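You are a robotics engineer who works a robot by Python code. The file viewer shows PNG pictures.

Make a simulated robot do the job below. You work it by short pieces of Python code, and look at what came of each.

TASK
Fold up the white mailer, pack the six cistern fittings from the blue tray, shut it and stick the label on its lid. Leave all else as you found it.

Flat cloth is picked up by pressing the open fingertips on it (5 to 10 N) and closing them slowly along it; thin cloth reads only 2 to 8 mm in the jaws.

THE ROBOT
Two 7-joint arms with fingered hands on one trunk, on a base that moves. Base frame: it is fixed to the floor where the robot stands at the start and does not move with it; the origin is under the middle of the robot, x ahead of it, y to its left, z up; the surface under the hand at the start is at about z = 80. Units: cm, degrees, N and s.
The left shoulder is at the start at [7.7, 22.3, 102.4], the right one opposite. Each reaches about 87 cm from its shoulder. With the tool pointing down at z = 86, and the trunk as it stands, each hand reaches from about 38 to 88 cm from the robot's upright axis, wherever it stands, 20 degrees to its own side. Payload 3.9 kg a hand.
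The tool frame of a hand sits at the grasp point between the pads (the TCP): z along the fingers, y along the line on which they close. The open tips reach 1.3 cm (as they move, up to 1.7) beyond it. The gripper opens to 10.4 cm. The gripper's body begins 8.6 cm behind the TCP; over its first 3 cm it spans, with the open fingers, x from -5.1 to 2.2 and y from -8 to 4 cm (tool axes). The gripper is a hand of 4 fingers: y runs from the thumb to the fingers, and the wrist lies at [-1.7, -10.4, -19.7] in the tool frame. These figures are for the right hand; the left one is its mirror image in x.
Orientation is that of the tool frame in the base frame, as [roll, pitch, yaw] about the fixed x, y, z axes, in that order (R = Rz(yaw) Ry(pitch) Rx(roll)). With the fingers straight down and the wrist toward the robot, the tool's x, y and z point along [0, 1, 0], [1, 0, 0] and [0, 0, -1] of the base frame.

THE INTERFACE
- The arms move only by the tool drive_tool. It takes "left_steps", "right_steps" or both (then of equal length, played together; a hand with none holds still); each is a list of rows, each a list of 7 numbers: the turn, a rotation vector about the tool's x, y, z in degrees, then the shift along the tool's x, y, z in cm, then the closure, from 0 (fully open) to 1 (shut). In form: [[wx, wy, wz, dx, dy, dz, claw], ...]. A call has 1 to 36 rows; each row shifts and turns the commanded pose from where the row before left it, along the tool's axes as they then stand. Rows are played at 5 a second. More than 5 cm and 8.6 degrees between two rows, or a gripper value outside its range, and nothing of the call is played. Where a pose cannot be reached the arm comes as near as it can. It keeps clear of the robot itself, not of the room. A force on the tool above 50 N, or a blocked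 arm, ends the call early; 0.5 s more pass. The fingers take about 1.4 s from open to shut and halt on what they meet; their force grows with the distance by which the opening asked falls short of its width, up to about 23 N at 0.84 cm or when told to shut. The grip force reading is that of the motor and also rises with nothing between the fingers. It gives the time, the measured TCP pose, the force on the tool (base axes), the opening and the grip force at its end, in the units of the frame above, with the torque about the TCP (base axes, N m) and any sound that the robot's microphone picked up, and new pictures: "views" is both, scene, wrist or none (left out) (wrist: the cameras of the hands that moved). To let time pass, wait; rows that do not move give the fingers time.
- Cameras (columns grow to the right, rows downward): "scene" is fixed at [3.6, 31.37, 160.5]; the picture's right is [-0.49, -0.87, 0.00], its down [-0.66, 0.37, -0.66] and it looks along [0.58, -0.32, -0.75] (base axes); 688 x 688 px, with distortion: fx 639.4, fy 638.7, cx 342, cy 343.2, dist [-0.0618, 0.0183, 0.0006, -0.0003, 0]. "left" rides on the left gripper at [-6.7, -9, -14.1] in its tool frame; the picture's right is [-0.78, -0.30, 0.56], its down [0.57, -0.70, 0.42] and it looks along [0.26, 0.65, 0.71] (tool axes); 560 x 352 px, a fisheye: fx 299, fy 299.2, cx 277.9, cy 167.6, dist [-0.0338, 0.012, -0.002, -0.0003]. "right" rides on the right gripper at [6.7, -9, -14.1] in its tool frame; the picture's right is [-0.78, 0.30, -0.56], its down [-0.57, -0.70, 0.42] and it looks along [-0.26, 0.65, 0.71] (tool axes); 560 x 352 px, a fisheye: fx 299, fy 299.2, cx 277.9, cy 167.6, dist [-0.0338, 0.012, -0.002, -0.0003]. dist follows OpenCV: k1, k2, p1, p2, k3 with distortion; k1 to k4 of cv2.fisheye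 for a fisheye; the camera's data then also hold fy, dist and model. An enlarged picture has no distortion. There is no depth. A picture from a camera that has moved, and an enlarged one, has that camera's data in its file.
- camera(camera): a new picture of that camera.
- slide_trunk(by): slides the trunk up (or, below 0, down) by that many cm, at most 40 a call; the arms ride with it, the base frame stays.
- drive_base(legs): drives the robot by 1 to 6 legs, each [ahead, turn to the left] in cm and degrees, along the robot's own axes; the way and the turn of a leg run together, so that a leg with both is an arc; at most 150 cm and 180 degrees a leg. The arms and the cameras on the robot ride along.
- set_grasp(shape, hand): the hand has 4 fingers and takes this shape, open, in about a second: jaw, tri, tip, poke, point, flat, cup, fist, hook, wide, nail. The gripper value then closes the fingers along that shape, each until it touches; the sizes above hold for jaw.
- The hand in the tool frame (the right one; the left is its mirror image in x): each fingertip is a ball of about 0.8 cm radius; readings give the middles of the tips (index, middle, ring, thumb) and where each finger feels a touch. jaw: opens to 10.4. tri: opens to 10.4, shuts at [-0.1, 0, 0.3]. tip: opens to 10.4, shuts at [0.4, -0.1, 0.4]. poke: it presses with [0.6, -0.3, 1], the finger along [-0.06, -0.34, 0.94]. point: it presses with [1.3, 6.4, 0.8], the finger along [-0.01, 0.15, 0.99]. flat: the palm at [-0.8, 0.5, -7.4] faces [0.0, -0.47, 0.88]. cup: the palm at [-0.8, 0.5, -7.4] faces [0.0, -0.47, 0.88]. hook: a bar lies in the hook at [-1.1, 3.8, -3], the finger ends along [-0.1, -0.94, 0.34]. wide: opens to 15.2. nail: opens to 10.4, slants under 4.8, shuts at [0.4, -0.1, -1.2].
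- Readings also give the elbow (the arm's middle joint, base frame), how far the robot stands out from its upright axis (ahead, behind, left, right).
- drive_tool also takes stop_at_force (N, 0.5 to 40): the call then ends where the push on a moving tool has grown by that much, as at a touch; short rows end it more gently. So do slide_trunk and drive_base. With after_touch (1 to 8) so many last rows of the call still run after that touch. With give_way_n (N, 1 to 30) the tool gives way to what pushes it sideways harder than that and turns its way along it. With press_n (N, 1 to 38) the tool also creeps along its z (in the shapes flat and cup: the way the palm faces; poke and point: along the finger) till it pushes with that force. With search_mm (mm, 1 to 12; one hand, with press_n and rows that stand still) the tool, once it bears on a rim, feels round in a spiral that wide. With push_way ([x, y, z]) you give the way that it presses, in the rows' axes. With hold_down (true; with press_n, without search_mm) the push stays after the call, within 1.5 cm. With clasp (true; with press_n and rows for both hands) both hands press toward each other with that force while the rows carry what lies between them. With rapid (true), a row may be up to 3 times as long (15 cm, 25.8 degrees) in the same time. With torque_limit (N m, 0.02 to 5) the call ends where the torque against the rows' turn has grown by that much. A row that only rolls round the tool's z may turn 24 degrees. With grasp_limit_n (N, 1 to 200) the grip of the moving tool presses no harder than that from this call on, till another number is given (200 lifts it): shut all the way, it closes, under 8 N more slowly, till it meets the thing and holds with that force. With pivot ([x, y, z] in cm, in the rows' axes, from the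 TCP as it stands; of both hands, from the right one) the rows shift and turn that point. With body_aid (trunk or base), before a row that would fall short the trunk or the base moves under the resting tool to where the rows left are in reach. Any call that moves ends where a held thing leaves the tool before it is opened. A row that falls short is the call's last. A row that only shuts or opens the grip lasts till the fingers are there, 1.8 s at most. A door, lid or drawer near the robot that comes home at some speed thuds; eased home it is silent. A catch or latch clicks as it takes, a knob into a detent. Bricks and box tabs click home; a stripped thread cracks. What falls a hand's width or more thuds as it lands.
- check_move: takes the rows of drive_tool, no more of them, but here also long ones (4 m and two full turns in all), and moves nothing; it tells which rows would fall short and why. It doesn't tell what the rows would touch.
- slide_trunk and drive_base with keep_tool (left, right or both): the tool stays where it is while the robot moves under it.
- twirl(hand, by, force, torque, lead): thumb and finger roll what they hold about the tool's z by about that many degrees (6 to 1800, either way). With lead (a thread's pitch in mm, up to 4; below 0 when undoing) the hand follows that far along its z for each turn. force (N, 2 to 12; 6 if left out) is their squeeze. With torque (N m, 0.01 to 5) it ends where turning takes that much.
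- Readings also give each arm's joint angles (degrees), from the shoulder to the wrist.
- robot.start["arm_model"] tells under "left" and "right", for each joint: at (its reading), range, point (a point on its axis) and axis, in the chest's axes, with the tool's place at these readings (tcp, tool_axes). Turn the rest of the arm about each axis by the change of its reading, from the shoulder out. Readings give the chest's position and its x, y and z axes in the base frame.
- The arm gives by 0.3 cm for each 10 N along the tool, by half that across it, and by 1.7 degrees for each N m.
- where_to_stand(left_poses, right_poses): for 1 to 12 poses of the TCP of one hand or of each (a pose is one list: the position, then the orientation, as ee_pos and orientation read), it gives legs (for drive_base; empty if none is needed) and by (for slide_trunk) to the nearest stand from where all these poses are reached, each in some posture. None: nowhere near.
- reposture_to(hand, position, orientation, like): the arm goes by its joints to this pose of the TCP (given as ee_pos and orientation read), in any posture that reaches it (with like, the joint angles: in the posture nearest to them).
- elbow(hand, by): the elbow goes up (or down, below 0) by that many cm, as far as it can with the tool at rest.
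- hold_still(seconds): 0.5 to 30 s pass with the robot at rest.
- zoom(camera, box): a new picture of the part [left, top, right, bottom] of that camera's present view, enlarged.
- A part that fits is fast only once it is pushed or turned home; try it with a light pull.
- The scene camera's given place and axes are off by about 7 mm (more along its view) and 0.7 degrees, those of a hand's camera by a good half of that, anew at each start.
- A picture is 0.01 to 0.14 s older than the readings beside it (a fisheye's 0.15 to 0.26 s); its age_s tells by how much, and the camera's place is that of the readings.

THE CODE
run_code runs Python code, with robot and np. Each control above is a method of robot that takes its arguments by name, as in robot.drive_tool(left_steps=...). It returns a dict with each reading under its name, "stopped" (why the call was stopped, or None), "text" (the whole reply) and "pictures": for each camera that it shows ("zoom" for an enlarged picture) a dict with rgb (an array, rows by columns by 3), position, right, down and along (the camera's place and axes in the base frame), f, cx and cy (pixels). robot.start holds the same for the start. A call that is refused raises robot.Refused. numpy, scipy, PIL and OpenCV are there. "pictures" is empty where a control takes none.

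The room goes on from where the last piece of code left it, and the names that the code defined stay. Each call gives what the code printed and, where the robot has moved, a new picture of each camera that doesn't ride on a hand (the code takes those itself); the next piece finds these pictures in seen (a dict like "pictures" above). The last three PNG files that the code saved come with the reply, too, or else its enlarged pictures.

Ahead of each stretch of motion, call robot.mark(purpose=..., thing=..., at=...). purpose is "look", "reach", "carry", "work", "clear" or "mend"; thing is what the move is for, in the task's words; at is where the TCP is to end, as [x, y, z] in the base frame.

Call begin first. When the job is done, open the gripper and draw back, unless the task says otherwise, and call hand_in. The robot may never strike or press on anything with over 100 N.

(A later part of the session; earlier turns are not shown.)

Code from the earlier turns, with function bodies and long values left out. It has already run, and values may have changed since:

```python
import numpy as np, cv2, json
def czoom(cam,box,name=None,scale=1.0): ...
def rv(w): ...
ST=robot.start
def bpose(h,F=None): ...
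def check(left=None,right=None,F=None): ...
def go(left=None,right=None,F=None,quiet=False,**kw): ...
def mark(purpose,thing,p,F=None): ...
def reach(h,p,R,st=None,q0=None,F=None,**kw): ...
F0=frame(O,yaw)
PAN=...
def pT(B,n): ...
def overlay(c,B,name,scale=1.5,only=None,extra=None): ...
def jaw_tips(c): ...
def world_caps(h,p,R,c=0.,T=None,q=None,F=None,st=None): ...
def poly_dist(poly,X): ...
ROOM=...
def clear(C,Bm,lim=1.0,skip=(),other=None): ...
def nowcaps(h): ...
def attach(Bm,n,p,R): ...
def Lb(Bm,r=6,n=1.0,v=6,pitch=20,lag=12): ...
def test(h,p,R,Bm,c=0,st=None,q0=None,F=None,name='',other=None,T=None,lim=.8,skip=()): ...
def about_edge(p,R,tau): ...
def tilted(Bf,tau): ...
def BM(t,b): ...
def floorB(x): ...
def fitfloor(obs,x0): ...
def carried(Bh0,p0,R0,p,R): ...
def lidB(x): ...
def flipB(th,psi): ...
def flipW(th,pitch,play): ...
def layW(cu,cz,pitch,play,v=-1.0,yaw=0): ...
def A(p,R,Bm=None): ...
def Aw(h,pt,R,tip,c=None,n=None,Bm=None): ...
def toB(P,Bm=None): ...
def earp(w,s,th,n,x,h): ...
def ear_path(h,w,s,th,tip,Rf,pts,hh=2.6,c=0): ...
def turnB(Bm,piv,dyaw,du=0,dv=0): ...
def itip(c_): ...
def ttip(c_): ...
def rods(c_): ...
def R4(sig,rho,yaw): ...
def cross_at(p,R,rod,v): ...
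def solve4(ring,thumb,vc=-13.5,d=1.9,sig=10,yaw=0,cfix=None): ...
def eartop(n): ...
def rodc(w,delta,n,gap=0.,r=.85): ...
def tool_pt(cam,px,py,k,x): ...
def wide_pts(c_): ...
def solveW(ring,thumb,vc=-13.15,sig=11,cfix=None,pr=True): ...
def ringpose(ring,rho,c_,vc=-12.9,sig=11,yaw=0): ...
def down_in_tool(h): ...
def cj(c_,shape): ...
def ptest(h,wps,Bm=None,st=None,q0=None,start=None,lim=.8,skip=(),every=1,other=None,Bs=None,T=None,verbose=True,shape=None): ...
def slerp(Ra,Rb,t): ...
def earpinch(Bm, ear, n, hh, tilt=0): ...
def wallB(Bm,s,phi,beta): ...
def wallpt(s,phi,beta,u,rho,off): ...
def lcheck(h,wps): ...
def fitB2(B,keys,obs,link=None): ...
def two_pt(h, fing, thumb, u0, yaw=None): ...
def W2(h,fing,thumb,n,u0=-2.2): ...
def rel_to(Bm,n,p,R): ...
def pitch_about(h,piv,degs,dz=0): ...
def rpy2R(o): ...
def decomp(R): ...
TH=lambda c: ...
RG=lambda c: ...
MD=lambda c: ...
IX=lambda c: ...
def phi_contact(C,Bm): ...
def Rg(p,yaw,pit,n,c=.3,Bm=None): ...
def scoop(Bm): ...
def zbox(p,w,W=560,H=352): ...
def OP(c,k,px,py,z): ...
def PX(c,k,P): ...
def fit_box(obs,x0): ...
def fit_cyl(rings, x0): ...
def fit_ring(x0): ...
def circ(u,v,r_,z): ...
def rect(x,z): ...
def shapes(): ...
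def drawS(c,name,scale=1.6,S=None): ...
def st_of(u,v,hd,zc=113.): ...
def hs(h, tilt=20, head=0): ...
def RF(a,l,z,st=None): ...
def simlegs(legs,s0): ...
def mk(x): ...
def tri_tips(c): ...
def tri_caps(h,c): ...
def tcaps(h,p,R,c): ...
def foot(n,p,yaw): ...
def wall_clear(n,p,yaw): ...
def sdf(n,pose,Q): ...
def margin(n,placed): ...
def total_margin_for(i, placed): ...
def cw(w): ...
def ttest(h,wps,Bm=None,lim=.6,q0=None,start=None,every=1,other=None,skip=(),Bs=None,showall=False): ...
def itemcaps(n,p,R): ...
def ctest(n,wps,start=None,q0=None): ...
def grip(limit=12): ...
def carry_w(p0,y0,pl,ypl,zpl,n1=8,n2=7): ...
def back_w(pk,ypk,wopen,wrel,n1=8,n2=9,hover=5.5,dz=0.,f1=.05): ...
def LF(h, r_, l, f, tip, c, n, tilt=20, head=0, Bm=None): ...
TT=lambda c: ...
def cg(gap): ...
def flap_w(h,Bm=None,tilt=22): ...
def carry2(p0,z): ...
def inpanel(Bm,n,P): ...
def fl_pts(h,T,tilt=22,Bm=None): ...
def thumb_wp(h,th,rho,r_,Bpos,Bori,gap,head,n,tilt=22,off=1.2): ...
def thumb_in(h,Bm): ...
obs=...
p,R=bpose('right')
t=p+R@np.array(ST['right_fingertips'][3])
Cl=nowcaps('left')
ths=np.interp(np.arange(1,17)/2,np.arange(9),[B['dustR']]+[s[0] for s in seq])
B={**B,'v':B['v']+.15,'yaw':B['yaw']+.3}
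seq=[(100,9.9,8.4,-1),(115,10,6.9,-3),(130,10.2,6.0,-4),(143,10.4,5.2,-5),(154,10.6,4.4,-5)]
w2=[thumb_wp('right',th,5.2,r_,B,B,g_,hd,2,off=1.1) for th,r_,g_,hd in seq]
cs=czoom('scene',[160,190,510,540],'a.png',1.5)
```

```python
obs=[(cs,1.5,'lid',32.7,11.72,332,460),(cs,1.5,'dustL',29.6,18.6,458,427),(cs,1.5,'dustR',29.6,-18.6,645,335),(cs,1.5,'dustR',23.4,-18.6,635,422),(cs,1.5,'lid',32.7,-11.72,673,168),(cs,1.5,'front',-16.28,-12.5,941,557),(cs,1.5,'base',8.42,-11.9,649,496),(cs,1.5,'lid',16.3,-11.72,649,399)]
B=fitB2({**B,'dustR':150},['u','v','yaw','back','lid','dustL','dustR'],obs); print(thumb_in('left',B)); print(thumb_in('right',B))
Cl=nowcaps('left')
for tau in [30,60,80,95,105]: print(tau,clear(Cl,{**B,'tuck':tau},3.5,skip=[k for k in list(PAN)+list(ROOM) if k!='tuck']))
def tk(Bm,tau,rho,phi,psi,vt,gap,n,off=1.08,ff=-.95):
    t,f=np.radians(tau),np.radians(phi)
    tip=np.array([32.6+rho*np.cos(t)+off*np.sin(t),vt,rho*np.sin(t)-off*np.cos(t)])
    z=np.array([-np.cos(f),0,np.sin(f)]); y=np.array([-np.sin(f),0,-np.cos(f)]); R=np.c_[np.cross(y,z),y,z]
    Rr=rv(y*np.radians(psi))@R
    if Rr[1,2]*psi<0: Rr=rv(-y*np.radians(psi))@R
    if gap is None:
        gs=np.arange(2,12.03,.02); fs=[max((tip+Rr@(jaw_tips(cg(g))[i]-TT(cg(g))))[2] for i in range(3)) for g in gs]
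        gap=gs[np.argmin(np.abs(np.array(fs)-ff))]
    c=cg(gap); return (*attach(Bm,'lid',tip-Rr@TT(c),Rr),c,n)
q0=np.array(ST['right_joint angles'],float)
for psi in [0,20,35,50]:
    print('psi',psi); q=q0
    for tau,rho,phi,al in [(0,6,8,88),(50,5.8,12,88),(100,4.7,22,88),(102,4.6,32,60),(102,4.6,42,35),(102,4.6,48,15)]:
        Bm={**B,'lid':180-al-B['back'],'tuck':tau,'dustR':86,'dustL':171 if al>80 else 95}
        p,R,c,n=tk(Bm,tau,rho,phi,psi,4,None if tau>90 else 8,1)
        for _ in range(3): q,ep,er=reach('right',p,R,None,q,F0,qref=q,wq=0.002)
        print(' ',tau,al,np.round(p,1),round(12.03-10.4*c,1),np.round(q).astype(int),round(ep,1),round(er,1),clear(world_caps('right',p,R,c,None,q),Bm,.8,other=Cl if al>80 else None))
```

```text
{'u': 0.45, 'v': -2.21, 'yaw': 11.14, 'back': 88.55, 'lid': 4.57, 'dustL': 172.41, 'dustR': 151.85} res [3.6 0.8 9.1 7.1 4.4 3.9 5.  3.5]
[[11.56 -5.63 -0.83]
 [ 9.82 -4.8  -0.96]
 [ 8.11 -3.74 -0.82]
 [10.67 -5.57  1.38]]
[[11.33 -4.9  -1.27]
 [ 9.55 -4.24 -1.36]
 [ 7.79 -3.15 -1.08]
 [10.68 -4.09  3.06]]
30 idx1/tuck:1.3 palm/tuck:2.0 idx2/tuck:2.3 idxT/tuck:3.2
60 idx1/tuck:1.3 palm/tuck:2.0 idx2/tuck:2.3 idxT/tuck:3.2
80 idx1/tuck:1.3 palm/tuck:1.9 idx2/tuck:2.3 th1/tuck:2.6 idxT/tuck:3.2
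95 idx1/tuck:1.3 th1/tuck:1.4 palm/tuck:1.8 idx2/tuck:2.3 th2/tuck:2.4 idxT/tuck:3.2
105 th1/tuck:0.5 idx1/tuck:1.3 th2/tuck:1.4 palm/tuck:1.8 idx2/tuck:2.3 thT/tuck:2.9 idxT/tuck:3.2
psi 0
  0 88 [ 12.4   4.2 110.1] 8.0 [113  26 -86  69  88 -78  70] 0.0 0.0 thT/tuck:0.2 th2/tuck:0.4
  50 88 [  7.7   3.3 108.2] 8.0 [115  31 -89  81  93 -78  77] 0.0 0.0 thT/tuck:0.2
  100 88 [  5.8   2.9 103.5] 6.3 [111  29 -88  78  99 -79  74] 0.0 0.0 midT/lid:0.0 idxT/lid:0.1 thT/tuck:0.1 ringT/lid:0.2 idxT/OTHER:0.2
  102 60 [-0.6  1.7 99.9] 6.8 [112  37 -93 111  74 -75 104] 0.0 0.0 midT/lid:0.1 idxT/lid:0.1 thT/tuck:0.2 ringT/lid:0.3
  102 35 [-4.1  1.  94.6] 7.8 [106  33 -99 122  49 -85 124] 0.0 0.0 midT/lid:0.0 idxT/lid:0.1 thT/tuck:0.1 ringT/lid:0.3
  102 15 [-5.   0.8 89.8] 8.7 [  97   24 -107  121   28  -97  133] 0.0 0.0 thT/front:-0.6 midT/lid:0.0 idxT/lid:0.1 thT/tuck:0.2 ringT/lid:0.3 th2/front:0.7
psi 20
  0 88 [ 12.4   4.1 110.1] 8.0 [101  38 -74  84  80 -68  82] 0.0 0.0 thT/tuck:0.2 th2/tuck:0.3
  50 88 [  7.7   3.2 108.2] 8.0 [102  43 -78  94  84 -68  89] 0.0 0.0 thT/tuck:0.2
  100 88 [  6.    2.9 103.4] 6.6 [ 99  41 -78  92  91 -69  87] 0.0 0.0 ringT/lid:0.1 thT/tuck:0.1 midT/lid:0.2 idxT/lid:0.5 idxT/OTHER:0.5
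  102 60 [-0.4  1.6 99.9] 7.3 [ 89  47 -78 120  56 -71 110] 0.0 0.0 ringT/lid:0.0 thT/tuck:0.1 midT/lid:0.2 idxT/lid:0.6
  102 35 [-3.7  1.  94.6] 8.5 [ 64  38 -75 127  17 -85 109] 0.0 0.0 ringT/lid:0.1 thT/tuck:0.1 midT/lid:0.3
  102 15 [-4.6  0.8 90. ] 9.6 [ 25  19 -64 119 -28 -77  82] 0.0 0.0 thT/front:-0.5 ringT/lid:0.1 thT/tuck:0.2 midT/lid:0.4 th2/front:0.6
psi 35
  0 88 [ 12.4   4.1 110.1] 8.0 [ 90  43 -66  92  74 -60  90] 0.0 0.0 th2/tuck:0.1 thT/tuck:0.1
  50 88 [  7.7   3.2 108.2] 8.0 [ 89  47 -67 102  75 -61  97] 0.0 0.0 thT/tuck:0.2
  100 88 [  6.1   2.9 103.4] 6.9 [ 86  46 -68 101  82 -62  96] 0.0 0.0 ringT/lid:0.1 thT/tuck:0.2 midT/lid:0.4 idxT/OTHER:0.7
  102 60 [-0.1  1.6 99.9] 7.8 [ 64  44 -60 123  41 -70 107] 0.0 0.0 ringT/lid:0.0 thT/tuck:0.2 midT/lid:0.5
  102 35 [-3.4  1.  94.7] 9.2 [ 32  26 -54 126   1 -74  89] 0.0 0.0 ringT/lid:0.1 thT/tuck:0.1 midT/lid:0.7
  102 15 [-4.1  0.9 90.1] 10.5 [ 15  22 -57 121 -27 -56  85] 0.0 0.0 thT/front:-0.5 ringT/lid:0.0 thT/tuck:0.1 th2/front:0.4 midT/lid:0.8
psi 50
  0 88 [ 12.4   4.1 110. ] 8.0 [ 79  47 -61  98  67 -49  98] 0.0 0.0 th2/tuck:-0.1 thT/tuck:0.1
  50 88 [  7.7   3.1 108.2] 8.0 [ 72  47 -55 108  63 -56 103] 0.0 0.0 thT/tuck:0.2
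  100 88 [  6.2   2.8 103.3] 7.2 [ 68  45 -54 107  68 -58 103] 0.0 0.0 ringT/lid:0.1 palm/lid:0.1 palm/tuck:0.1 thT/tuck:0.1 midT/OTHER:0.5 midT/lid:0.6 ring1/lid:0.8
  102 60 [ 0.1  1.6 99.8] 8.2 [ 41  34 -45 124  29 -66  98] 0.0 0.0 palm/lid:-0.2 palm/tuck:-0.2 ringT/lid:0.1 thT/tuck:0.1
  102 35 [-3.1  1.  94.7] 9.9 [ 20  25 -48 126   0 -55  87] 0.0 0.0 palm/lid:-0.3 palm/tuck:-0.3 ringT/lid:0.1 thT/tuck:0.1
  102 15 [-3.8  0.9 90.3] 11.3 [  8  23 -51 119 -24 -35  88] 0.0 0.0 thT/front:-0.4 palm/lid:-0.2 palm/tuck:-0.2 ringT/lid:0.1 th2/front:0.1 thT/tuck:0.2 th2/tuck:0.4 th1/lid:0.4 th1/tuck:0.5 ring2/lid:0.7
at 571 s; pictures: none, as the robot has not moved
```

```python
pr,Rr=bpose('right'); Rl,tl=pT(B,'lid')
VT=2.0; PSI=20
wt0=tk(B,0,6.0,10,PSI,VT,8,2,off=1.7); Rt=wt0[1]
def tipw(r_,v,f,R,g,n):
    c=cg(g); return (Rl@np.array([16.2+r_,v,f])+tl-R@TT(c),R,c,n)
w=[(pr-Rl[:,2]*.25,Rr,cg(3.7),2),(pr-Rl[:,2]*.25,Rr,cg(3.7),1),
   tipw(10.6,-9.6,4.3,Rr,6.5,2),tipw(11,-13.4,4.6,slerp(Rr,Rt,.05),8,2),tipw(16,-15,3,slerp(Rr,Rt,.35),8,3),tipw(23,-13,-.5,slerp(Rr,Rt,.72),8,3),tipw(25.2,-6,-2.2,slerp(Rr,Rt,.95),8,2),tipw(24,0,-2.2,Rt,8,2),wt0]
ths=[156,160,160,145,125,105]+[88]*40
q,P=ttest('right',w,lim=1.3,other=Cl,Bs=lambda i:{**B,'dustR':ths[i]},showall=True)
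seq=[(15,6,11,8),(32,5.9,12,8),(50,5.7,14,8),(67,5.4,16,8),(84,5.0,19,7.4),(99,4.6,22,None)]
w2=[tk(B,t,rho,ph,PSI,VT,g_,2) for t,rho,ph,g_ in seq]
taus=np.interp(np.arange(1,13)/2,np.arange(7),[-6]+[s[0] for s in seq])
q,P=ttest('right',w2,lim=1.3,other=Cl,Bs=lambda i:{**B,'dustR':88,'tuck':taus[i]},showall=True,q0=q,start=wt0[:2])
check(right=w+w2)
```

```text
0 [ 8.9 -8.4 98.5] [ 48  69 -63 116  37  -8 112]  | thT/dustR:0.1 idxT/lid:0.1 midT/lid:0.1 ringT/lid:0.2 idx2/lid:1.0 mid2/lid:1.1 ring2/lid:1.1 th2/dustR:1.3
1 [ 9.  -8.3 98.6] [ 47  68 -60 116  43 -10 106]  | idxT/lid:0.1 midT/lid:0.1 ringT/lid:0.2 thT/dustR:0.2 idx2/lid:1.0 mid2/lid:1.1 ring2/lid:1.1 ringT/dustR:1.1 th2/dustR:1.3
2 [ 9.  -8.3 98.6] [ 45  67 -58 117  47 -11 101]  | idxT/lid:0.1 midT/lid:0.1 ringT/lid:0.2 thT/dustR:0.2 idx2/lid:1.0 mid2/lid:1.1 ring2/lid:1.1 ringT/dustR:1.1 th2/dustR:1.3
3 [ 9.1 -9.  98.5] [ 44  68 -56 117  50 -11  98]  | thT/dustR:-0.2 idxT/lid:0.6 midT/lid:0.6 ringT/lid:0.7
4 [  9.2 -10.2  98.5] [ 44  70 -56 118  54 -10  95]  | thT/dustR:-0.2 idxT/lid:1.3 midT/lid:1.3
5 [  9.6 -12.1  98.6] [ 47  75 -61 119  60  -7  92]  | thT/dustR:0.2
6 [ 10.3 -13.8  98.8] [ 57  80 -70 119  69  -3  87]  | thT/dustR:0.6
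7 [ 10.8 -14.5  99.8] [ 60  82 -69 120  81  -9  77]  | 
8 [ 11.3 -14.9 101.7] [ 62  83 -65 120  85 -18  75]  | 
9 [ 11.9 -15.1 103.7] [ 65  82 -62 119  87 -28  74]  | 
10 [ 12.9 -14.8 106.1] [ 69  79 -59 116  88 -38  73]  | 
11 [ 14.  -13.9 108.7] [ 75  74 -59 111  88 -49  73]  | 
12 [ 14.6 -12.6 110.7] [ 81  69 -60 106  87 -58  72]  | 
13 [ 14.8  -9.5 112.2] [ 90  62 -64 100  86 -65  73]  | thT/tuck:0.7
14 [ 14.8  -5.5 112.9] [ 97  53 -69  92  86 -69  74]  | 
15 [ 14.4  -2.2 112.5] [100  48 -73  88  85 -69  76]  | 
16 [ 13.7   0.3 111.7] [102  44 -75  85  85 -68  78]  | thT/tuck:1.3
17 [ 13.3   1.4 110.9] [102  42 -76  85  84 -68  79]  | thT/tuck:1.0
18 [ 12.9   2.2 110.1] [102  41 -76  85  83 -67  81]  | thT/tuck:0.8 th2/tuck:0.9
rows 19 end q [102  41 -76  85  83 -67  81] max dq 12
0 [ 11.8   2.  110. ] [102  42 -77  88  84 -67  82]  | thT/tuck:0.7 th2/tuck:0.8
1 [ 10.8   1.8 110. ] [102  44 -77  91  84 -68  84]  | thT/tuck:0.2 th2/tuck:0.8
2 [  9.9   1.6 109.7] [103  45 -77  93  84 -68  85]  | thT/tuck:0.1 th2/tuck:1.1
3 [  9.1   1.5 109.3] [103  45 -77  95  85 -68  86]  | thT/tuck:0.1
4 [  8.4   1.3 108.7] [102  46 -78  96  85 -68  87]  | thT/tuck:0.2
5 [  7.7   1.2 108. ] [102  46 -78  97  86 -68  88]  | thT/tuck:0.1
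6 [  7.3   1.1 107.2] [102  46 -78  98  86 -67  89]  | thT/tuck:0.2
7 [  6.9   1.  106.4] [101  46 -78  98  86 -67  89]  | thT/tuck:0.2
8 [  6.6   1.  105.6] [100  46 -78  98  87 -67  89]  | thT/tuck:0.1
9 [  6.4   0.9 104.8] [100  46 -78  98  88 -67  88]  | thT/tuck:0.2 ringT/lid:0.9 midT/lid:1.1
10 [  6.2   0.9 104.1] [ 99  45 -78  97  89 -68  88]  | thT/tuck:0.2 ringT/lid:0.5 midT/lid:0.6 idxT/lid:0.9 idxT/tuck:1.3
11 [  6.1   0.9 103.5] [ 99  45 -78  97  90 -68  87]  | ringT/lid:0.0 thT/tuck:0.2 midT/lid:0.2 idxT/lid:0.5 ring2/lid:1.2
rows 12 end q [ 99  45 -78  97  90 -68  87] max dq 3
right 31 rows; max step 4.07 max turn 6.48
every row is in reach
right fingertips at the last pose, as now bent (base frame): [[54.4, 6.4, 102.9], [54.9, 4.6, 102.2], [55.4, 2.7, 101.9], [51.4, 4.3, 104.0]]
at 571 s; pictures: scene
```

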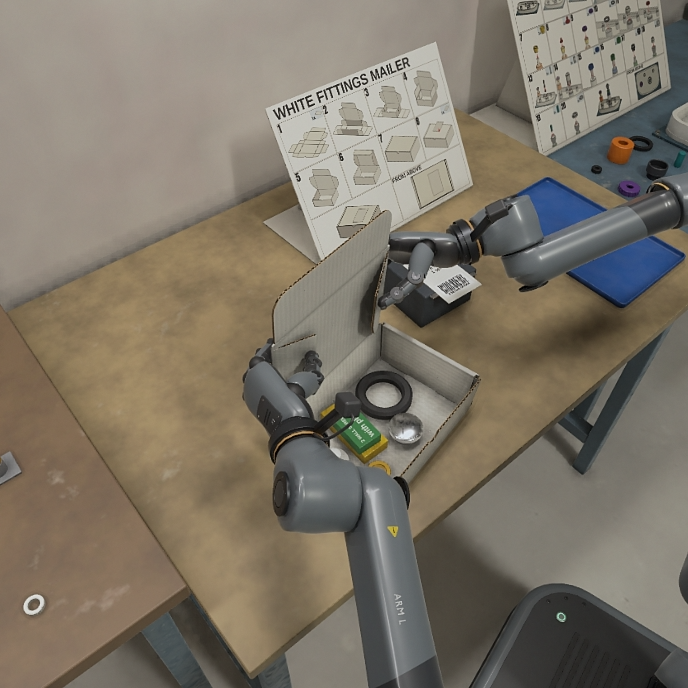

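```python
w[5]=tipw(23,-13.4,-1.6,slerp(Rr,Rt,.72),8,3)
mark('work','right dust flap of the white mailer',w[1][0])
r=go(right=w[:2]); 
cq=czoom('scene',[160,190,510,540],'c.png',1.5); print(thumb_in('right',B))
mark('clear','right dust flap of the white mailer',w[3][0])
r=go(right=w[2:4])
cs=czoom('scene',[160,190,510,540],'a.png',1.5)
overlay(cs,{**B,'dustR':88},'b.png',1.5,only=['back','lid','tuck','dustL','dustR','sideR','front'])
```

```text
t 572.4 stopped: None
  left jaw tcp [ 6.65  5.48 98.69] F [-3.1  1.6  4. ] w 1.4 gf 20.1 q [ 17  61 -29 120  40 -18  94]
  right jaw tcp [ 8.94 -8.32 98.68] F [ 1.9  1.1 -0.3] w 2.05 gf 3.2 q [ 50  69 -66 114  27  -5 123]
  * left_touch [[-0.76, 0.71, 0.08], [1.12, 0.64, 0.06], [3.08, 0.75, -0.18], [0.1, -0.55, 0.29]]
  * right_touch [[0.94, 1.37, 0.43], [-1.1, 1.29, 0.27], None, [0.12, -0.35, 0.28]]
  * right joints allow a turn about the tool's z of [160.0, -360.0]
[[11.39 -4.81 -1.01]
 [ 9.72 -4.09 -1.  ]
 [ 7.82 -3.2  -1.14]
 [10.77 -4.17  2.15]]
t 573.6 stopped: None
  left jaw tcp [ 6.69  5.46 98.69] F [-0.8  1.8  2.8] w 1.39 gf 19.9 q [ 17  61 -29 120  40 -18  94]
  right jaw tcp [ 10.23 -13.94  98.81] F [1.  0.1 0.2] w 5.96 gf 0.1 q [ 58  80 -77 115  31   4 123]
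  * left_touch [[-0.78, 0.6, 0.11], [1.21, 0.66, 0.13], [3.09, 0.77, -0.24], [0.1, -0.52, 0.33]]
  * right joints allow a turn about the tool's z of [30.0, -360.0]
at 574 s; pictures: scene, c.png, a.png, b.png
```

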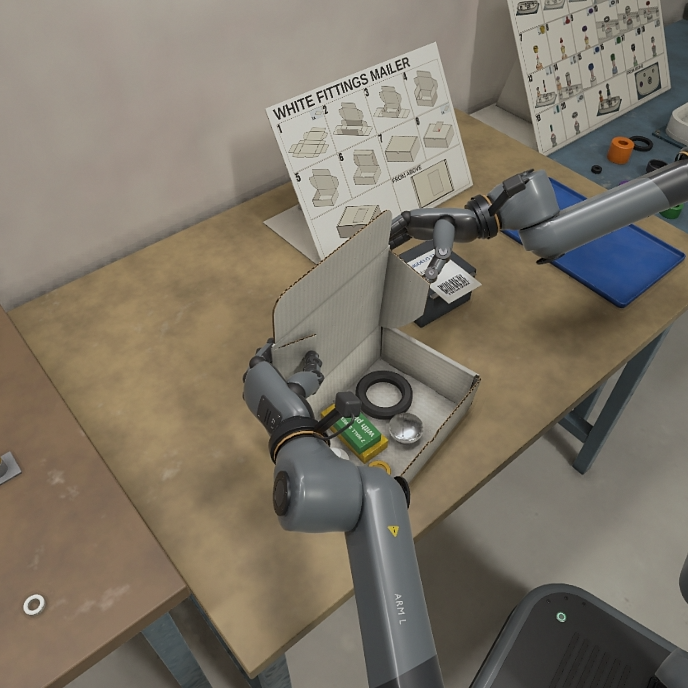

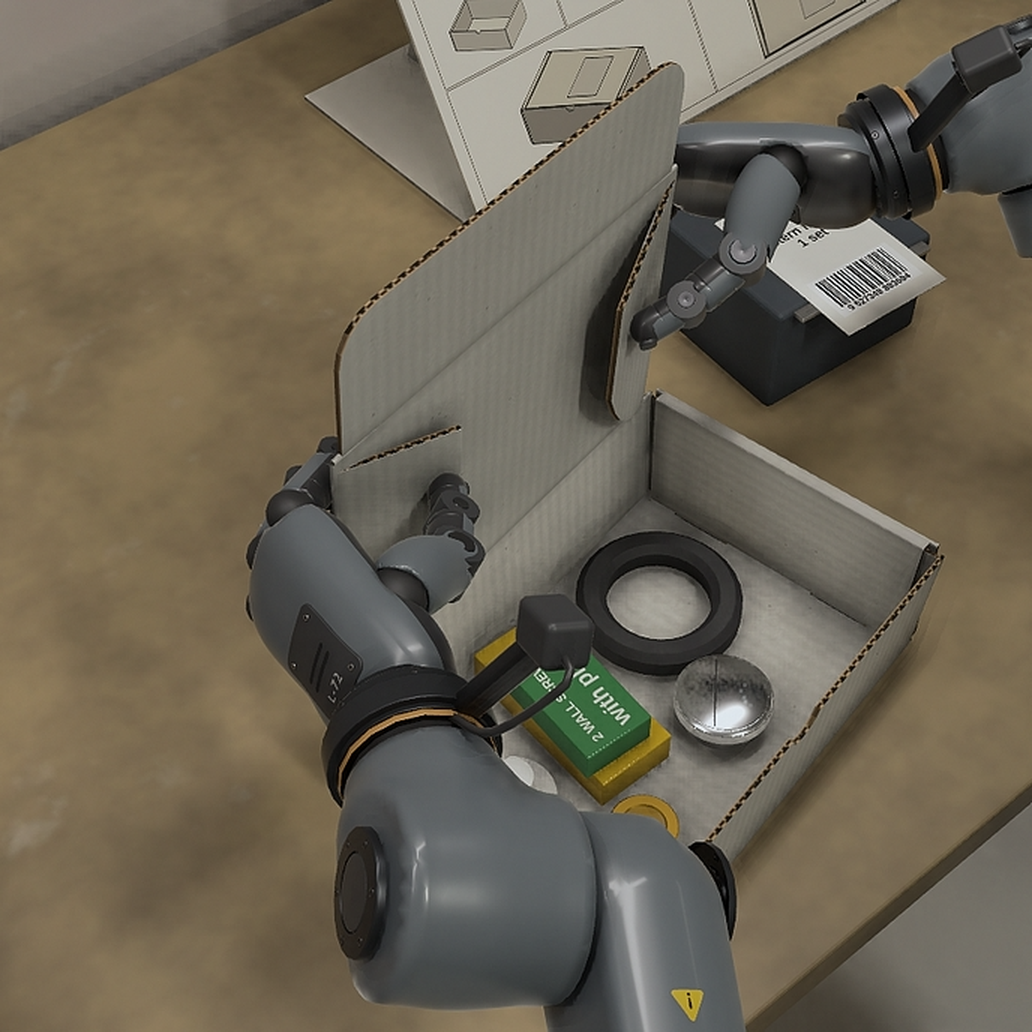

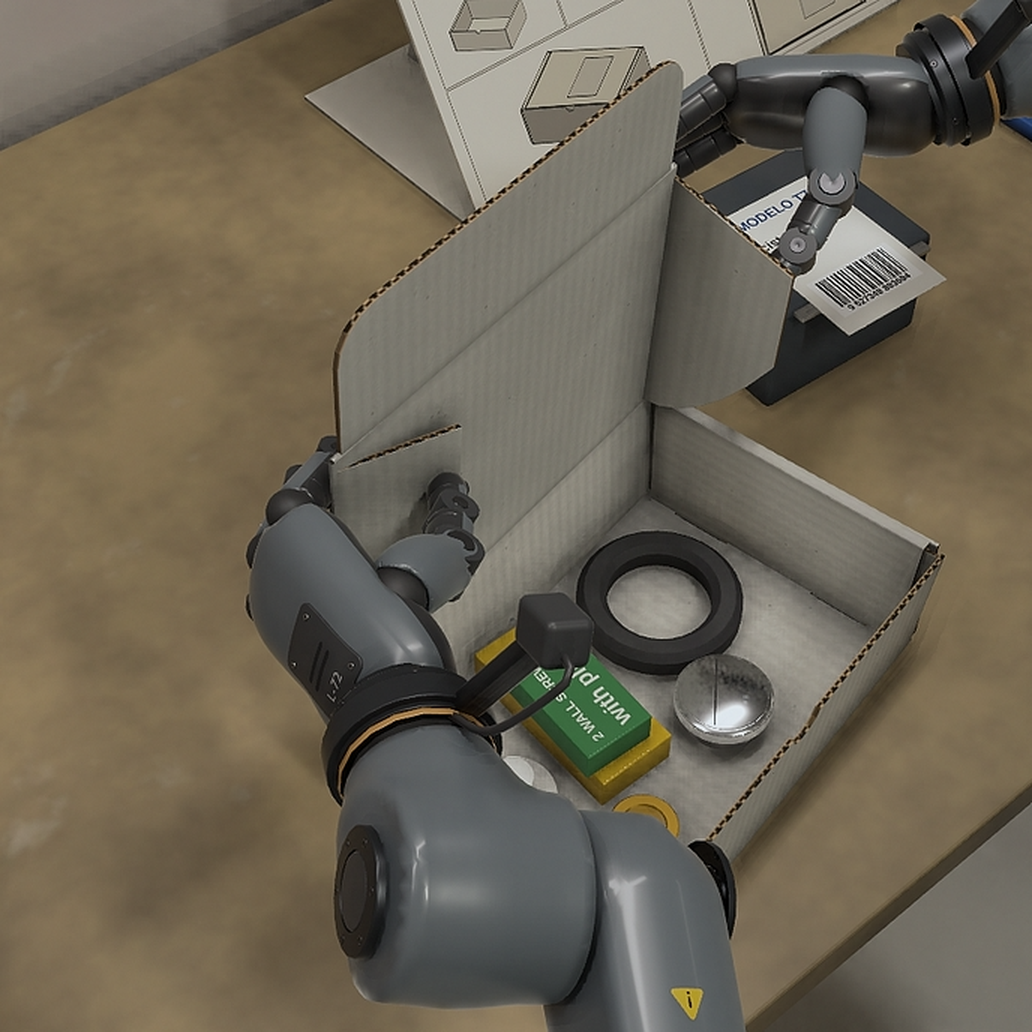

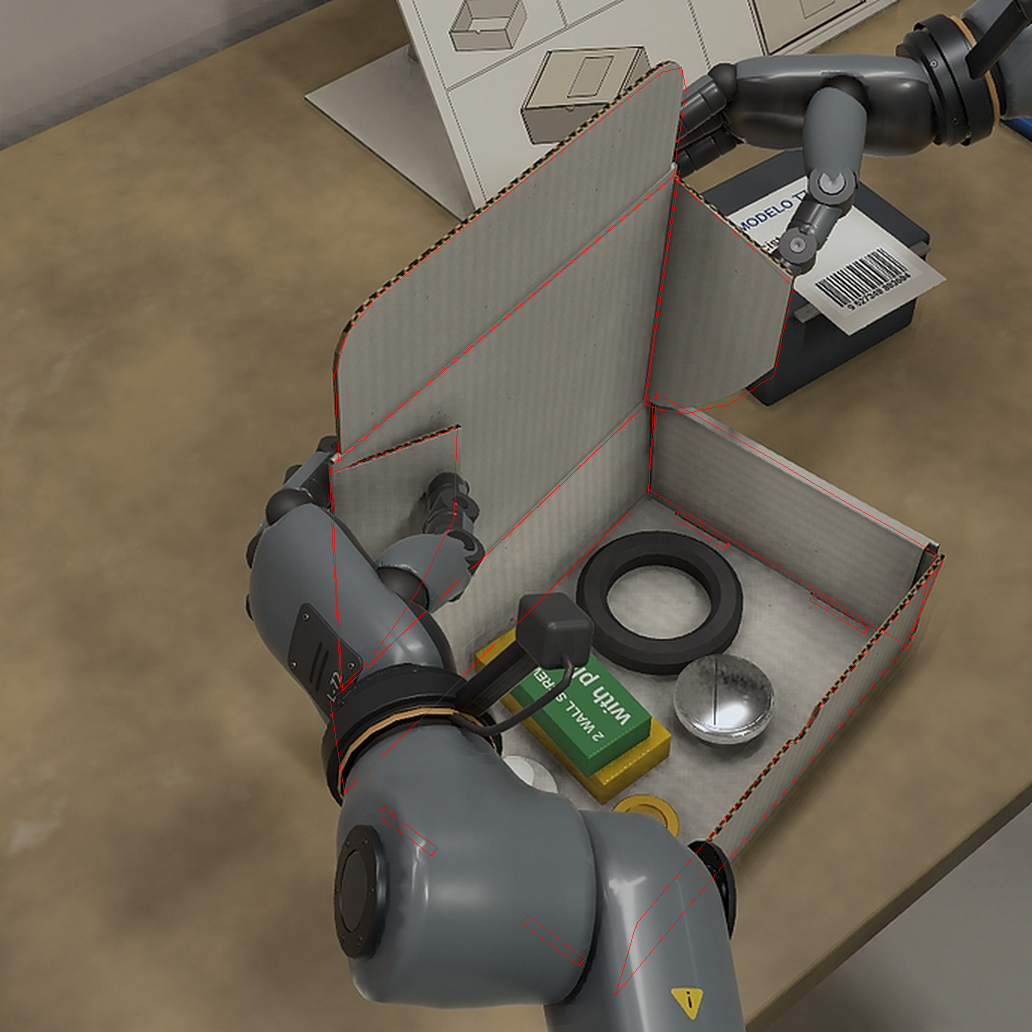

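```python
B={**B,'dustR':88}
mark('reach','tuck flap of the white mailer',wt0[0])
Bd={**B,'back':B['back']-1.5,'lid':B['lid']+3.5}
w2=[tk(Bd,t,rho,ph,PSI,VT,g_,2) for t,rho,ph,g_ in seq]
check(right=w[4:]+w2[:3])
r=go(right=w[4:]+w2[:3])
cs=czoom('scene',[160,150,510,500],'a.png',1.5)
overlay(cs,{**Bd,'tuck':50},'b.png',1.5,only=['back','lid','tuck','dustL','dustR','sideR','front'])
```

```text
right 18 rows; max step 4.22 max turn 6.48
every row is in reach
right fingertips at the last pose, as now bent (base frame): [[57.3, 7.8, 107.2], [57.9, 5.9, 106.6], [58.5, 3.9, 106.0], [50.1, 4.0, 108.2]]
t 579.7 stopped: None
  left jaw tcp [ 6.58  5.36 98.27] F [-6.7 -1.6 -4.3] w 1.19 gf 20.5 q [ 13  55 -30 116  39 -15  86]
  right jaw tcp [  7.91   1.53 107.99] F [5.  0.8 3.4] w 6.43 gf 0.0 q [ 142   34 -148  102   27    5  174]
  * left_touch [[-0.61, 0.09, 0.04], [1.28, 0.71, 0.09], [3.24, 1.33, -0.08], [0.32, -0.82, 0.44]]
  * right_touch [None, None, None, [-0.61, -4.32, 1.16]]
  * right joints allow a turn about the tool's z of [90.0, -130.0]
at 580 s; pictures: scene, a.png, b.png
```

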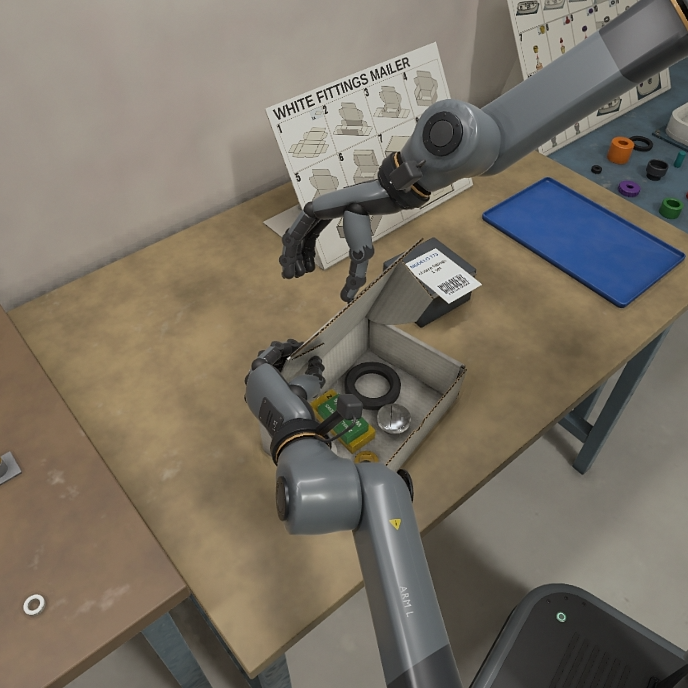

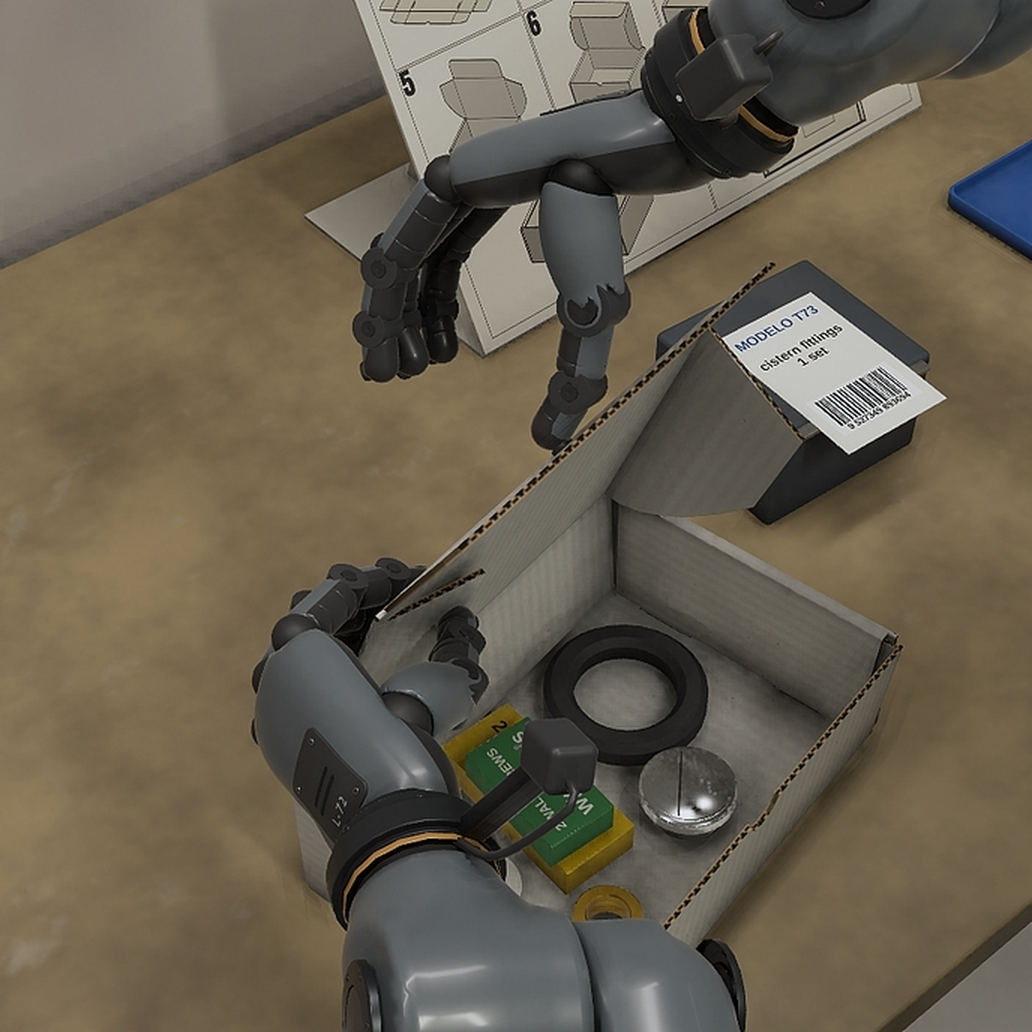

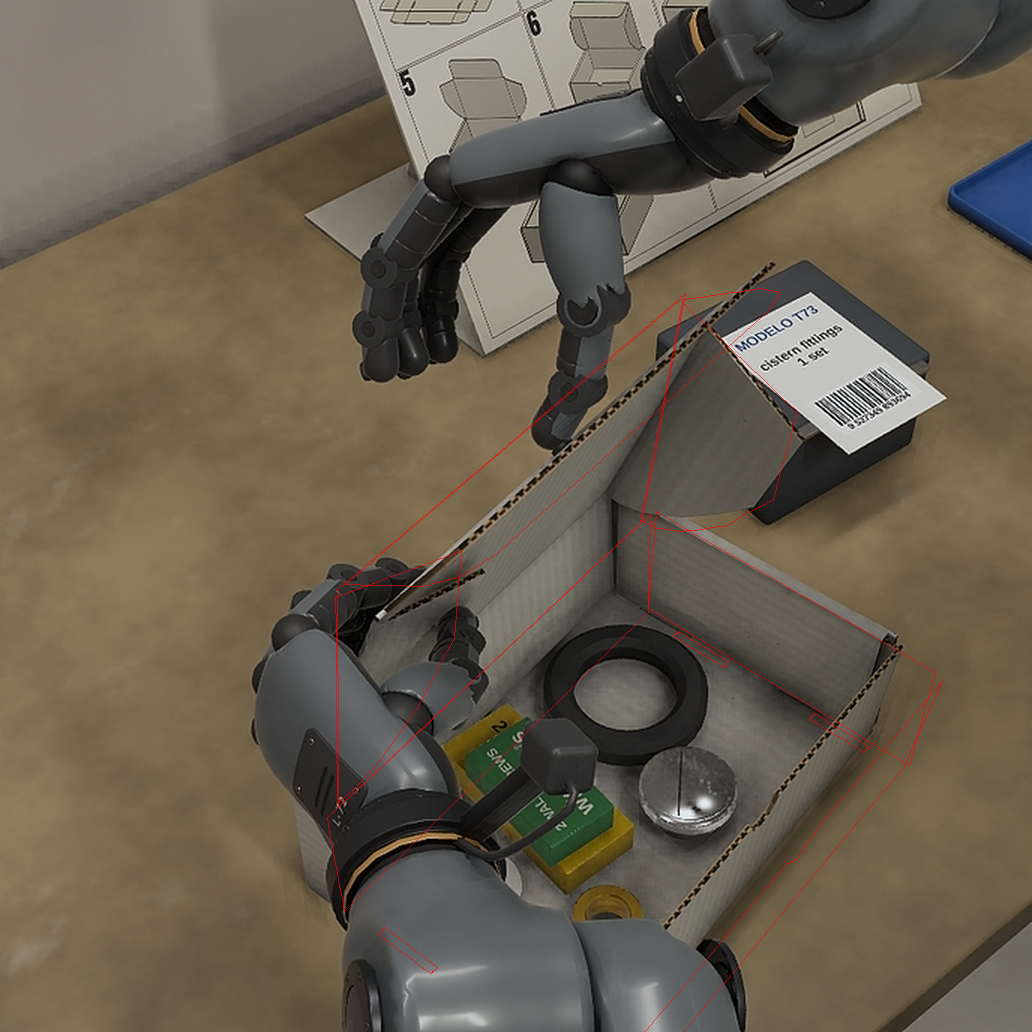

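```python
obs=[(cs,1.5,'lid',32.7,11.72,381,615),(cs,1.5,'dustL',29.6,18.6,483,572),(cs,1.5,'dustR',29.6,-18.6,804,440),(cs,1.5,'dustR',32.1,-11.72,712,329),(cs,1.5,'front',-16.28,-12.5,902,646),(cs,1.5,'base',8.42,-11.9,615,588),(cs,1.5,'lid',16.3,-11.72,610,497),(cs,1.5,'tuck',40,-9,773,264),(cs,1.5,'sideL',8.55,12.8,307,884)]
B2=fitB2({**B,'tuck':10},['u','v','yaw','back','lid','dustL','dustR','tuck'],obs); print(thumb_in('left',B2))
B3=fitB2({**B,'tuck':10},['u','v','yaw','back','lid','dustL','dustR','tuck','z','pitch','roll'],obs)
p,R=bpose('right'); t=p+R@np.array(ST['right_fingertips'][3]); print(np.round(inpanel(B2,'tuck',t)-[32.6,0,0],2))
overlay(cs,B2,'b.png',1.5,only=['back','lid','tuck','dustL','dustR','sideR','front','sideL'])
print(r['text'])
```

```text
{'u': 3.0, 'v': -2.28, 'yaw': 11.71, 'back': 88.19, 'lid': 21.03, 'dustL': 171.85, 'dustR': 86.58, 'tuck': 11.17} res [1.3 2.5 2.4 4.1 1.1 3.6 1.  4.8 2.4]
[[11.42 -5.07 -1.  ]
 [ 9.75 -4.53 -0.9 ]
 [ 7.83 -3.42 -0.89]
 [10.84 -5.35  1.3 ]]
{'u': 2.68, 'v': -1.97, 'yaw': 11.63, 'back': 88.01, 'lid': 22.39, 'dustL': 171.46, 'dustR': 86.63, 'tuck': 10.73, 'z': 0.55, 'pitch': 0.81, 'roll': 0.24} res [1.3 2.4 2.9 4.5 1.8 3.5 1.3 3.5 1. ]
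[ 4.68  2.67 -0.9 ]
time_s: 579.7
left_ee_pos: [52.48, 9.39, 98.27]
left_orientation: [160.6, 68.2, 107.4]
left_force: [-6.3, -2.8, -4.3]
left_torque: [0.13, -0.17, -0.22]
left_grip_width: 1.19
left_finger_force: 20.5
left_shape: jaw
left_fingertips: [[-0.71, 0.84, 0.04], [1.0, 1.2, 0.23], [3.12, 1.83, 0.03], [0.34, -1.3, 0.24]]
left_touch: [[-0.61, 0.09, 0.04], [1.28, 0.71, 0.09], [3.24, 1.33, -0.08], [0.32, -0.82, 0.44]]
left_joint angles: [13.3, 55.2, -30.5, 116.5, 39.2, -15.2, 86.4]
left_elbow: [-2.51, 20.87, 101.0]
right_ee_pos: [54.49, 5.87, 107.99]
right_orientation: [-177.0, -29.2, 114.7]
right_force: [4.8, 1.7, 3.4]
right_torque: [-0.05, 0.08, 0.05]
right_grip_width: 6.43
right_finger_force: 0.0
right_shape: jaw
right_fingertips: [[1.03, 4.01, 0.43], [-1.12, 3.98, 0.44], [-3.3, 3.9, 0.14], [0.03, -3.89, 0.34]]
right_touch: [-, -, -, [-0.61, -4.32, 1.16]]
right_joint angles: [142.4, 34.4, -148.0, 102.1, 26.9, 5.0, 173.6]
right_elbow: [36.26, -34.53, 142.89]
right joints allow a turn about the tool's z of: [90.0, -130.0]
trunk travel left (down, up): [-57.9, 36.1]
robot x, y, heading: [2.12, -26.48, 24.5]
stands out: [68.3, 23.7, 52.8, 28.3]
chest position: [2.21, -26.06, 117.43]
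chest axes: [[0.909, 0.4168, -0.0002], [-0.4168, 0.909, 0.0], [0.0002, 0.0001, 1.0]]
at 580 s; pictures: b.png
```

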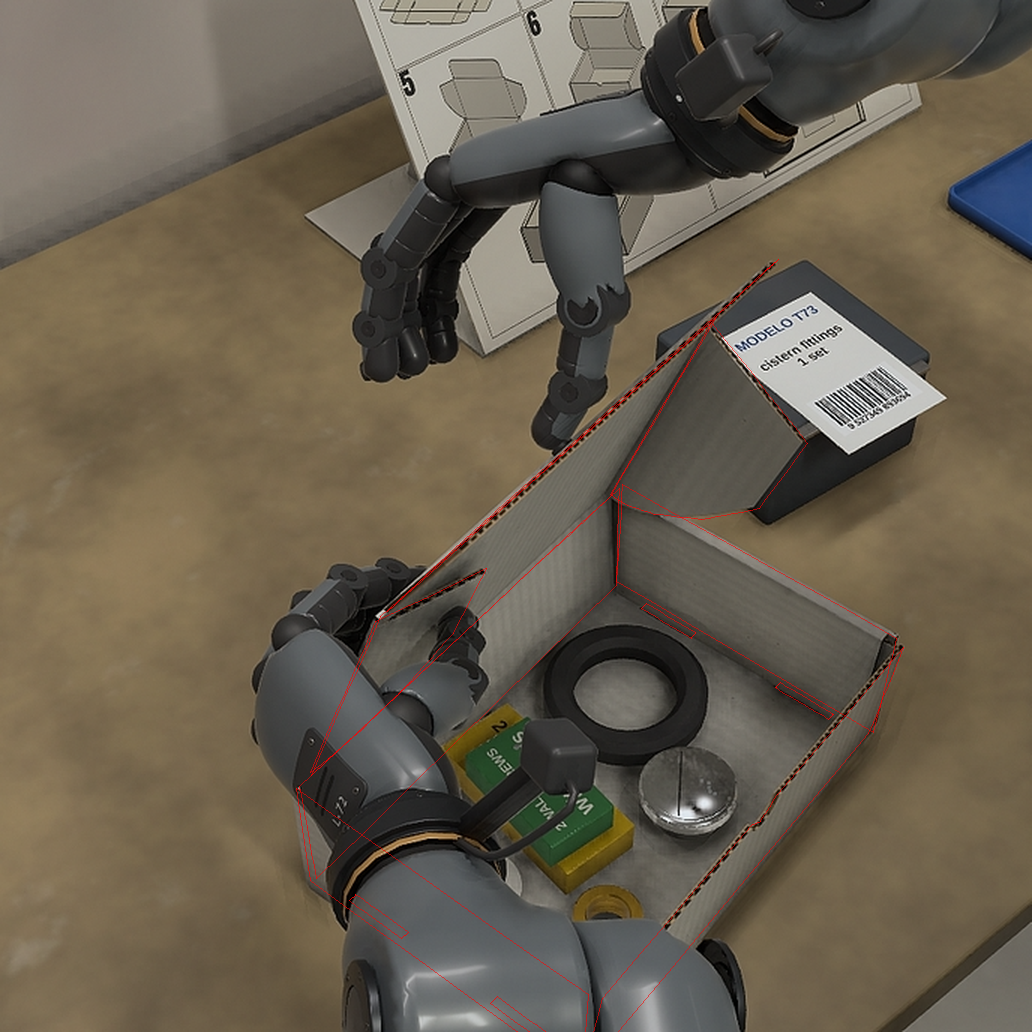

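```python
B=B2; Cl=nowcaps('left'); VT=2.7
seq=[(22,6.0,28,8),(38,6.2,28,8),(54,5.9,28,8),(70,5.5,28,8),(85,5.0,29,7.7),(99,4.6,30,None)]
w2=[tk(B,t,rho,ph,PSI,VT,g_,2,off=1.0) for t,rho,ph,g_ in seq]
taus=np.interp(np.arange(1,13)/2,np.arange(7),[11]+[s[0] for s in seq])
q,P=ttest('right',w2,lim=1.3,other=Cl,Bs=lambda i:{**B,'tuck':taus[i]},showall=True)
def Bal(al,Bm=None,**k):
    Bm=Bm or B; return {**Bm,'lid':180-al-Bm['back'],**k}
cl=[(60,33),(50,36),(40,40),(30,44),(20,47)]
w3=[tk(Bal(al),103,4.5,ph,PSI,VT,None,2,off=1.0) for al,ph in cl]
als=np.interp(np.arange(1,11)/2,np.arange(6),[71]+[s[0] for s in cl])
q,P=ttest('right',w3,lim=1.,Bs=lambda i:Bal(als[i],tuck=103,dustL=95),showall=True,q0=q,start=w2[-1][:2])
check(right=w2+w3)
print([(j['at'],j['range']) for j in robot.start['arm_model']['right']['joints']] if 'joints' in robot.start['arm_model']['right'] else robot.start['arm_model']['right'])
```

```text
0 [  7.2   1.3 108.1] [ 126   46 -114  106   90  -35  100]  | thT/tuck:-0.0 th2/tuck:1.0
1 [  6.4   1.1 108.1] [113  48 -97 105  85 -52  97]  | thT/tuck:0.1
2 [  5.7   0.9 107.8] [105  49 -89 107  80 -58  97]  | thT/tuck:0.1
3 [  5.    0.8 107.2] [101  49 -85 109  77 -61  98]  | thT/tuck:0.1
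4 [  4.6   0.7 106.4] [ 97  49 -83 110  74 -63  99]  | thT/tuck:0.1
5 [  4.3   0.7 105.6] [ 95  49 -81 111  72 -64  99]  | thT/tuck:0.1
6 [  4.2   0.7 104.8] [ 93  48 -80 111  70 -64  99]  | thT/tuck:0.1 ringT/lid:1.2
7 [  4.2   0.7 104. ] [ 91  48 -80 111  68 -65 100]  | thT/tuck:0.1 ringT/lid:0.9 midT/lid:1.1
8 [  4.3   0.7 103.3] [ 90  47 -79 110  67 -65  99]  | thT/tuck:0.1 ringT/lid:0.7 midT/lid:0.9 idxT/lid:1.2
9 [  4.4   0.7 102.7] [ 89  47 -79 110  67 -65  99]  | thT/tuck:0.1 ringT/lid:0.5 midT/lid:0.7 idxT/lid:1.0
10 [  4.6   0.7 102.1] [ 88  46 -78 109  67 -65  98]  | thT/tuck:0.1 ringT/lid:0.3 midT/lid:0.5 idxT/lid:0.8 idxT/OTHER:1.2
11 [  4.7   0.7 101.6] [ 87  46 -78 109  67 -65  98]  | ringT/lid:0.0 thT/tuck:0.1 midT/lid:0.2 idxT/lid:0.6 idxT/OTHER:1.0
rows 12 end q [ 87  46 -78 109  67 -65  98] max dq 17
0 [  3.6   0.5 100.7] [ 84  47 -78 113  59 -66 102]  | ringT/lid:0.2 thT/tuck:0.3 midT/lid:0.4 idxT/lid:0.8
1 [ 2.6  0.3 99.8] [ 80  47 -78 117  50 -68 105]  | ringT/lid:0.0 thT/tuck:0.1 midT/lid:0.2 idxT/lid:0.7
2 [ 1.7  0.1 98.9] [ 76  46 -77 120  42 -70 107]  | ringT/lid:0.0 thT/tuck:0.0 midT/lid:0.2 idxT/lid:0.7
3 [ 0.9 -0.  97.9] [ 71  45 -76 122  33 -73 108]  | ringT/lid:0.0 thT/tuck:0.1 midT/lid:0.3 idxT/lid:0.7
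4 [ 0.2 -0.2 96.9] [ 65  43 -75 123  25 -75 107]  | ringT/lid:0.0 thT/tuck:0.1 midT/lid:0.3 idxT/lid:0.7
5 [-0.4 -0.3 95.8] [ 59  41 -74 123  17 -77 105]  | ringT/lid:0.0 thT/tuck:0.1 midT/lid:0.3 idxT/lid:0.8
6 [-0.8 -0.4 94.6] [ 53  38 -72 122   9 -78 103]  | ringT/lid:0.1 thT/tuck:0.1 midT/lid:0.3 idxT/lid:0.8
7 [-1.1 -0.5 93.5] [ 45  35 -70 121   0 -78  98]  | ringT/lid:0.1 thT/tuck:0.1 midT/lid:0.3 idxT/lid:0.9
8 [-1.4 -0.5 92.3] [ 37  31 -68 119 -10 -76  94]  | thT/tuck:0.0 ringT/lid:0.1 midT/lid:0.3 idxT/lid:0.9
9 [-1.6 -0.5 91.1] [ 30  28 -66 117 -19 -73  90]  | ringT/lid:0.1 thT/tuck:0.1 midT/lid:0.3 thT/front:0.6 idxT/lid:0.9
rows 10 end q [ 30  28 -66 117 -19 -73  90] max dq 10
right 22 rows; max step 1.64 max turn 7.15
every row is in reach
right fingertips at the last pose, as now bent (base frame): [[47.4, 1.5, 93.2], [48.3, -0.4, 92.9], [49.0, -2.4, 92.7], [40.7, -2.2, 90.8]]
{'at': [60.87, 64.88, -33.71, 105.56, -116.89, 88.55, -134.82], 'range': [[-66.0, 170.0], [-23.0, 147.0], [-147.0, 147.0], [2.0, 144.0], [-164.0, 164.0], [-115.0, 115.0], [-172.0, 172.0]], 'point': [[6.98, -15.36, 0.01], [8.78, -22.0, 1.01], [13.88, -28.97, 0.2], [28.05, -43.7, -0.54], [36.65, -37.86, 3.91], [46.55, -17.09, 10.64], [49.86, -17.08, 6.25]], 'axis': [[0.0, -0.9554, 0.2955], [-0.4866, -0.2581, -0.8346], [0.588, -0.8033, -0.0944], [-0.2674, -0.3032, 0.9146], [0.5777, 0.7092, 0.404], [-0.5669, 0.7048, -0.4265], [0.6017, 0.0006, -0.7988]], 'slides': [False, False, False, False, False, False, False], 'tcp': [56.99, -15.39, -9.01], 'tool_axes': [[-0.0005, 1.0, 0.0003], [1.0, 0.0005, -0.0002], [-0.0002, 0.0003, -1.0]]}
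at 580 s; pictures: scene
```

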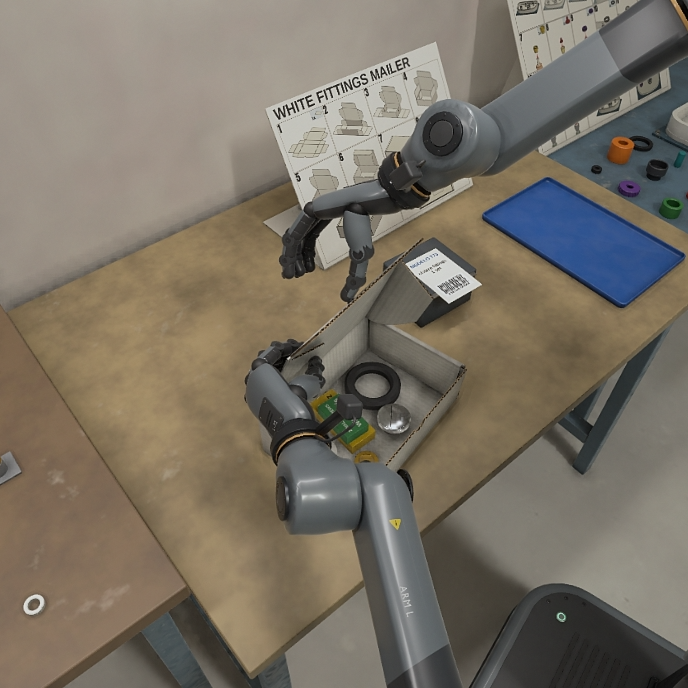

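```python
mark('work','tuck flap of the white mailer',w2[-1][0])
r=go(right=w2[:3])
cs=czoom('scene',[160,150,510,500],'a.png',1.5)
overlay(cs,{**B,'tuck':54},'b.png',1.5,only=['back','lid','tuck','dustL','dustR','sideR','front'])
print(ST['left_torque'],ST['chest position'],ST['right_elbow'])
```

```text
t 582.3 stopped: None
  left jaw tcp [ 6.66  5.15 98.37] F [-3.  -2.9 -3.7] w 1.16 gf 19.8 q [ 17  60 -29 120  39 -19  93]
  right jaw tcp [  3.74   0.28 105.9 ] F [3.9 2.7 2.1] w 6.29 gf 0.1 q [ 94  40 -67 101  79 -87  92]
  * left_touch [[-0.57, 0.37, 0.11], [1.14, 0.65, 0.18], [3.22, 1.11, -0.19], [-0.16, -0.62, 0.43]]
  * right_touch [None, [-1.53, 3.69, 1.06], [-3.68, 4.1, 0.72], None]
  * right joints allow a turn about the tool's z of [80.0, -150.0]
[0.13, -0.15, -0.13] [2.11, -26.11, 112.48] [47.39, -37.74, 120.22]
at 582 s; pictures: scene, a.png, b.png
```

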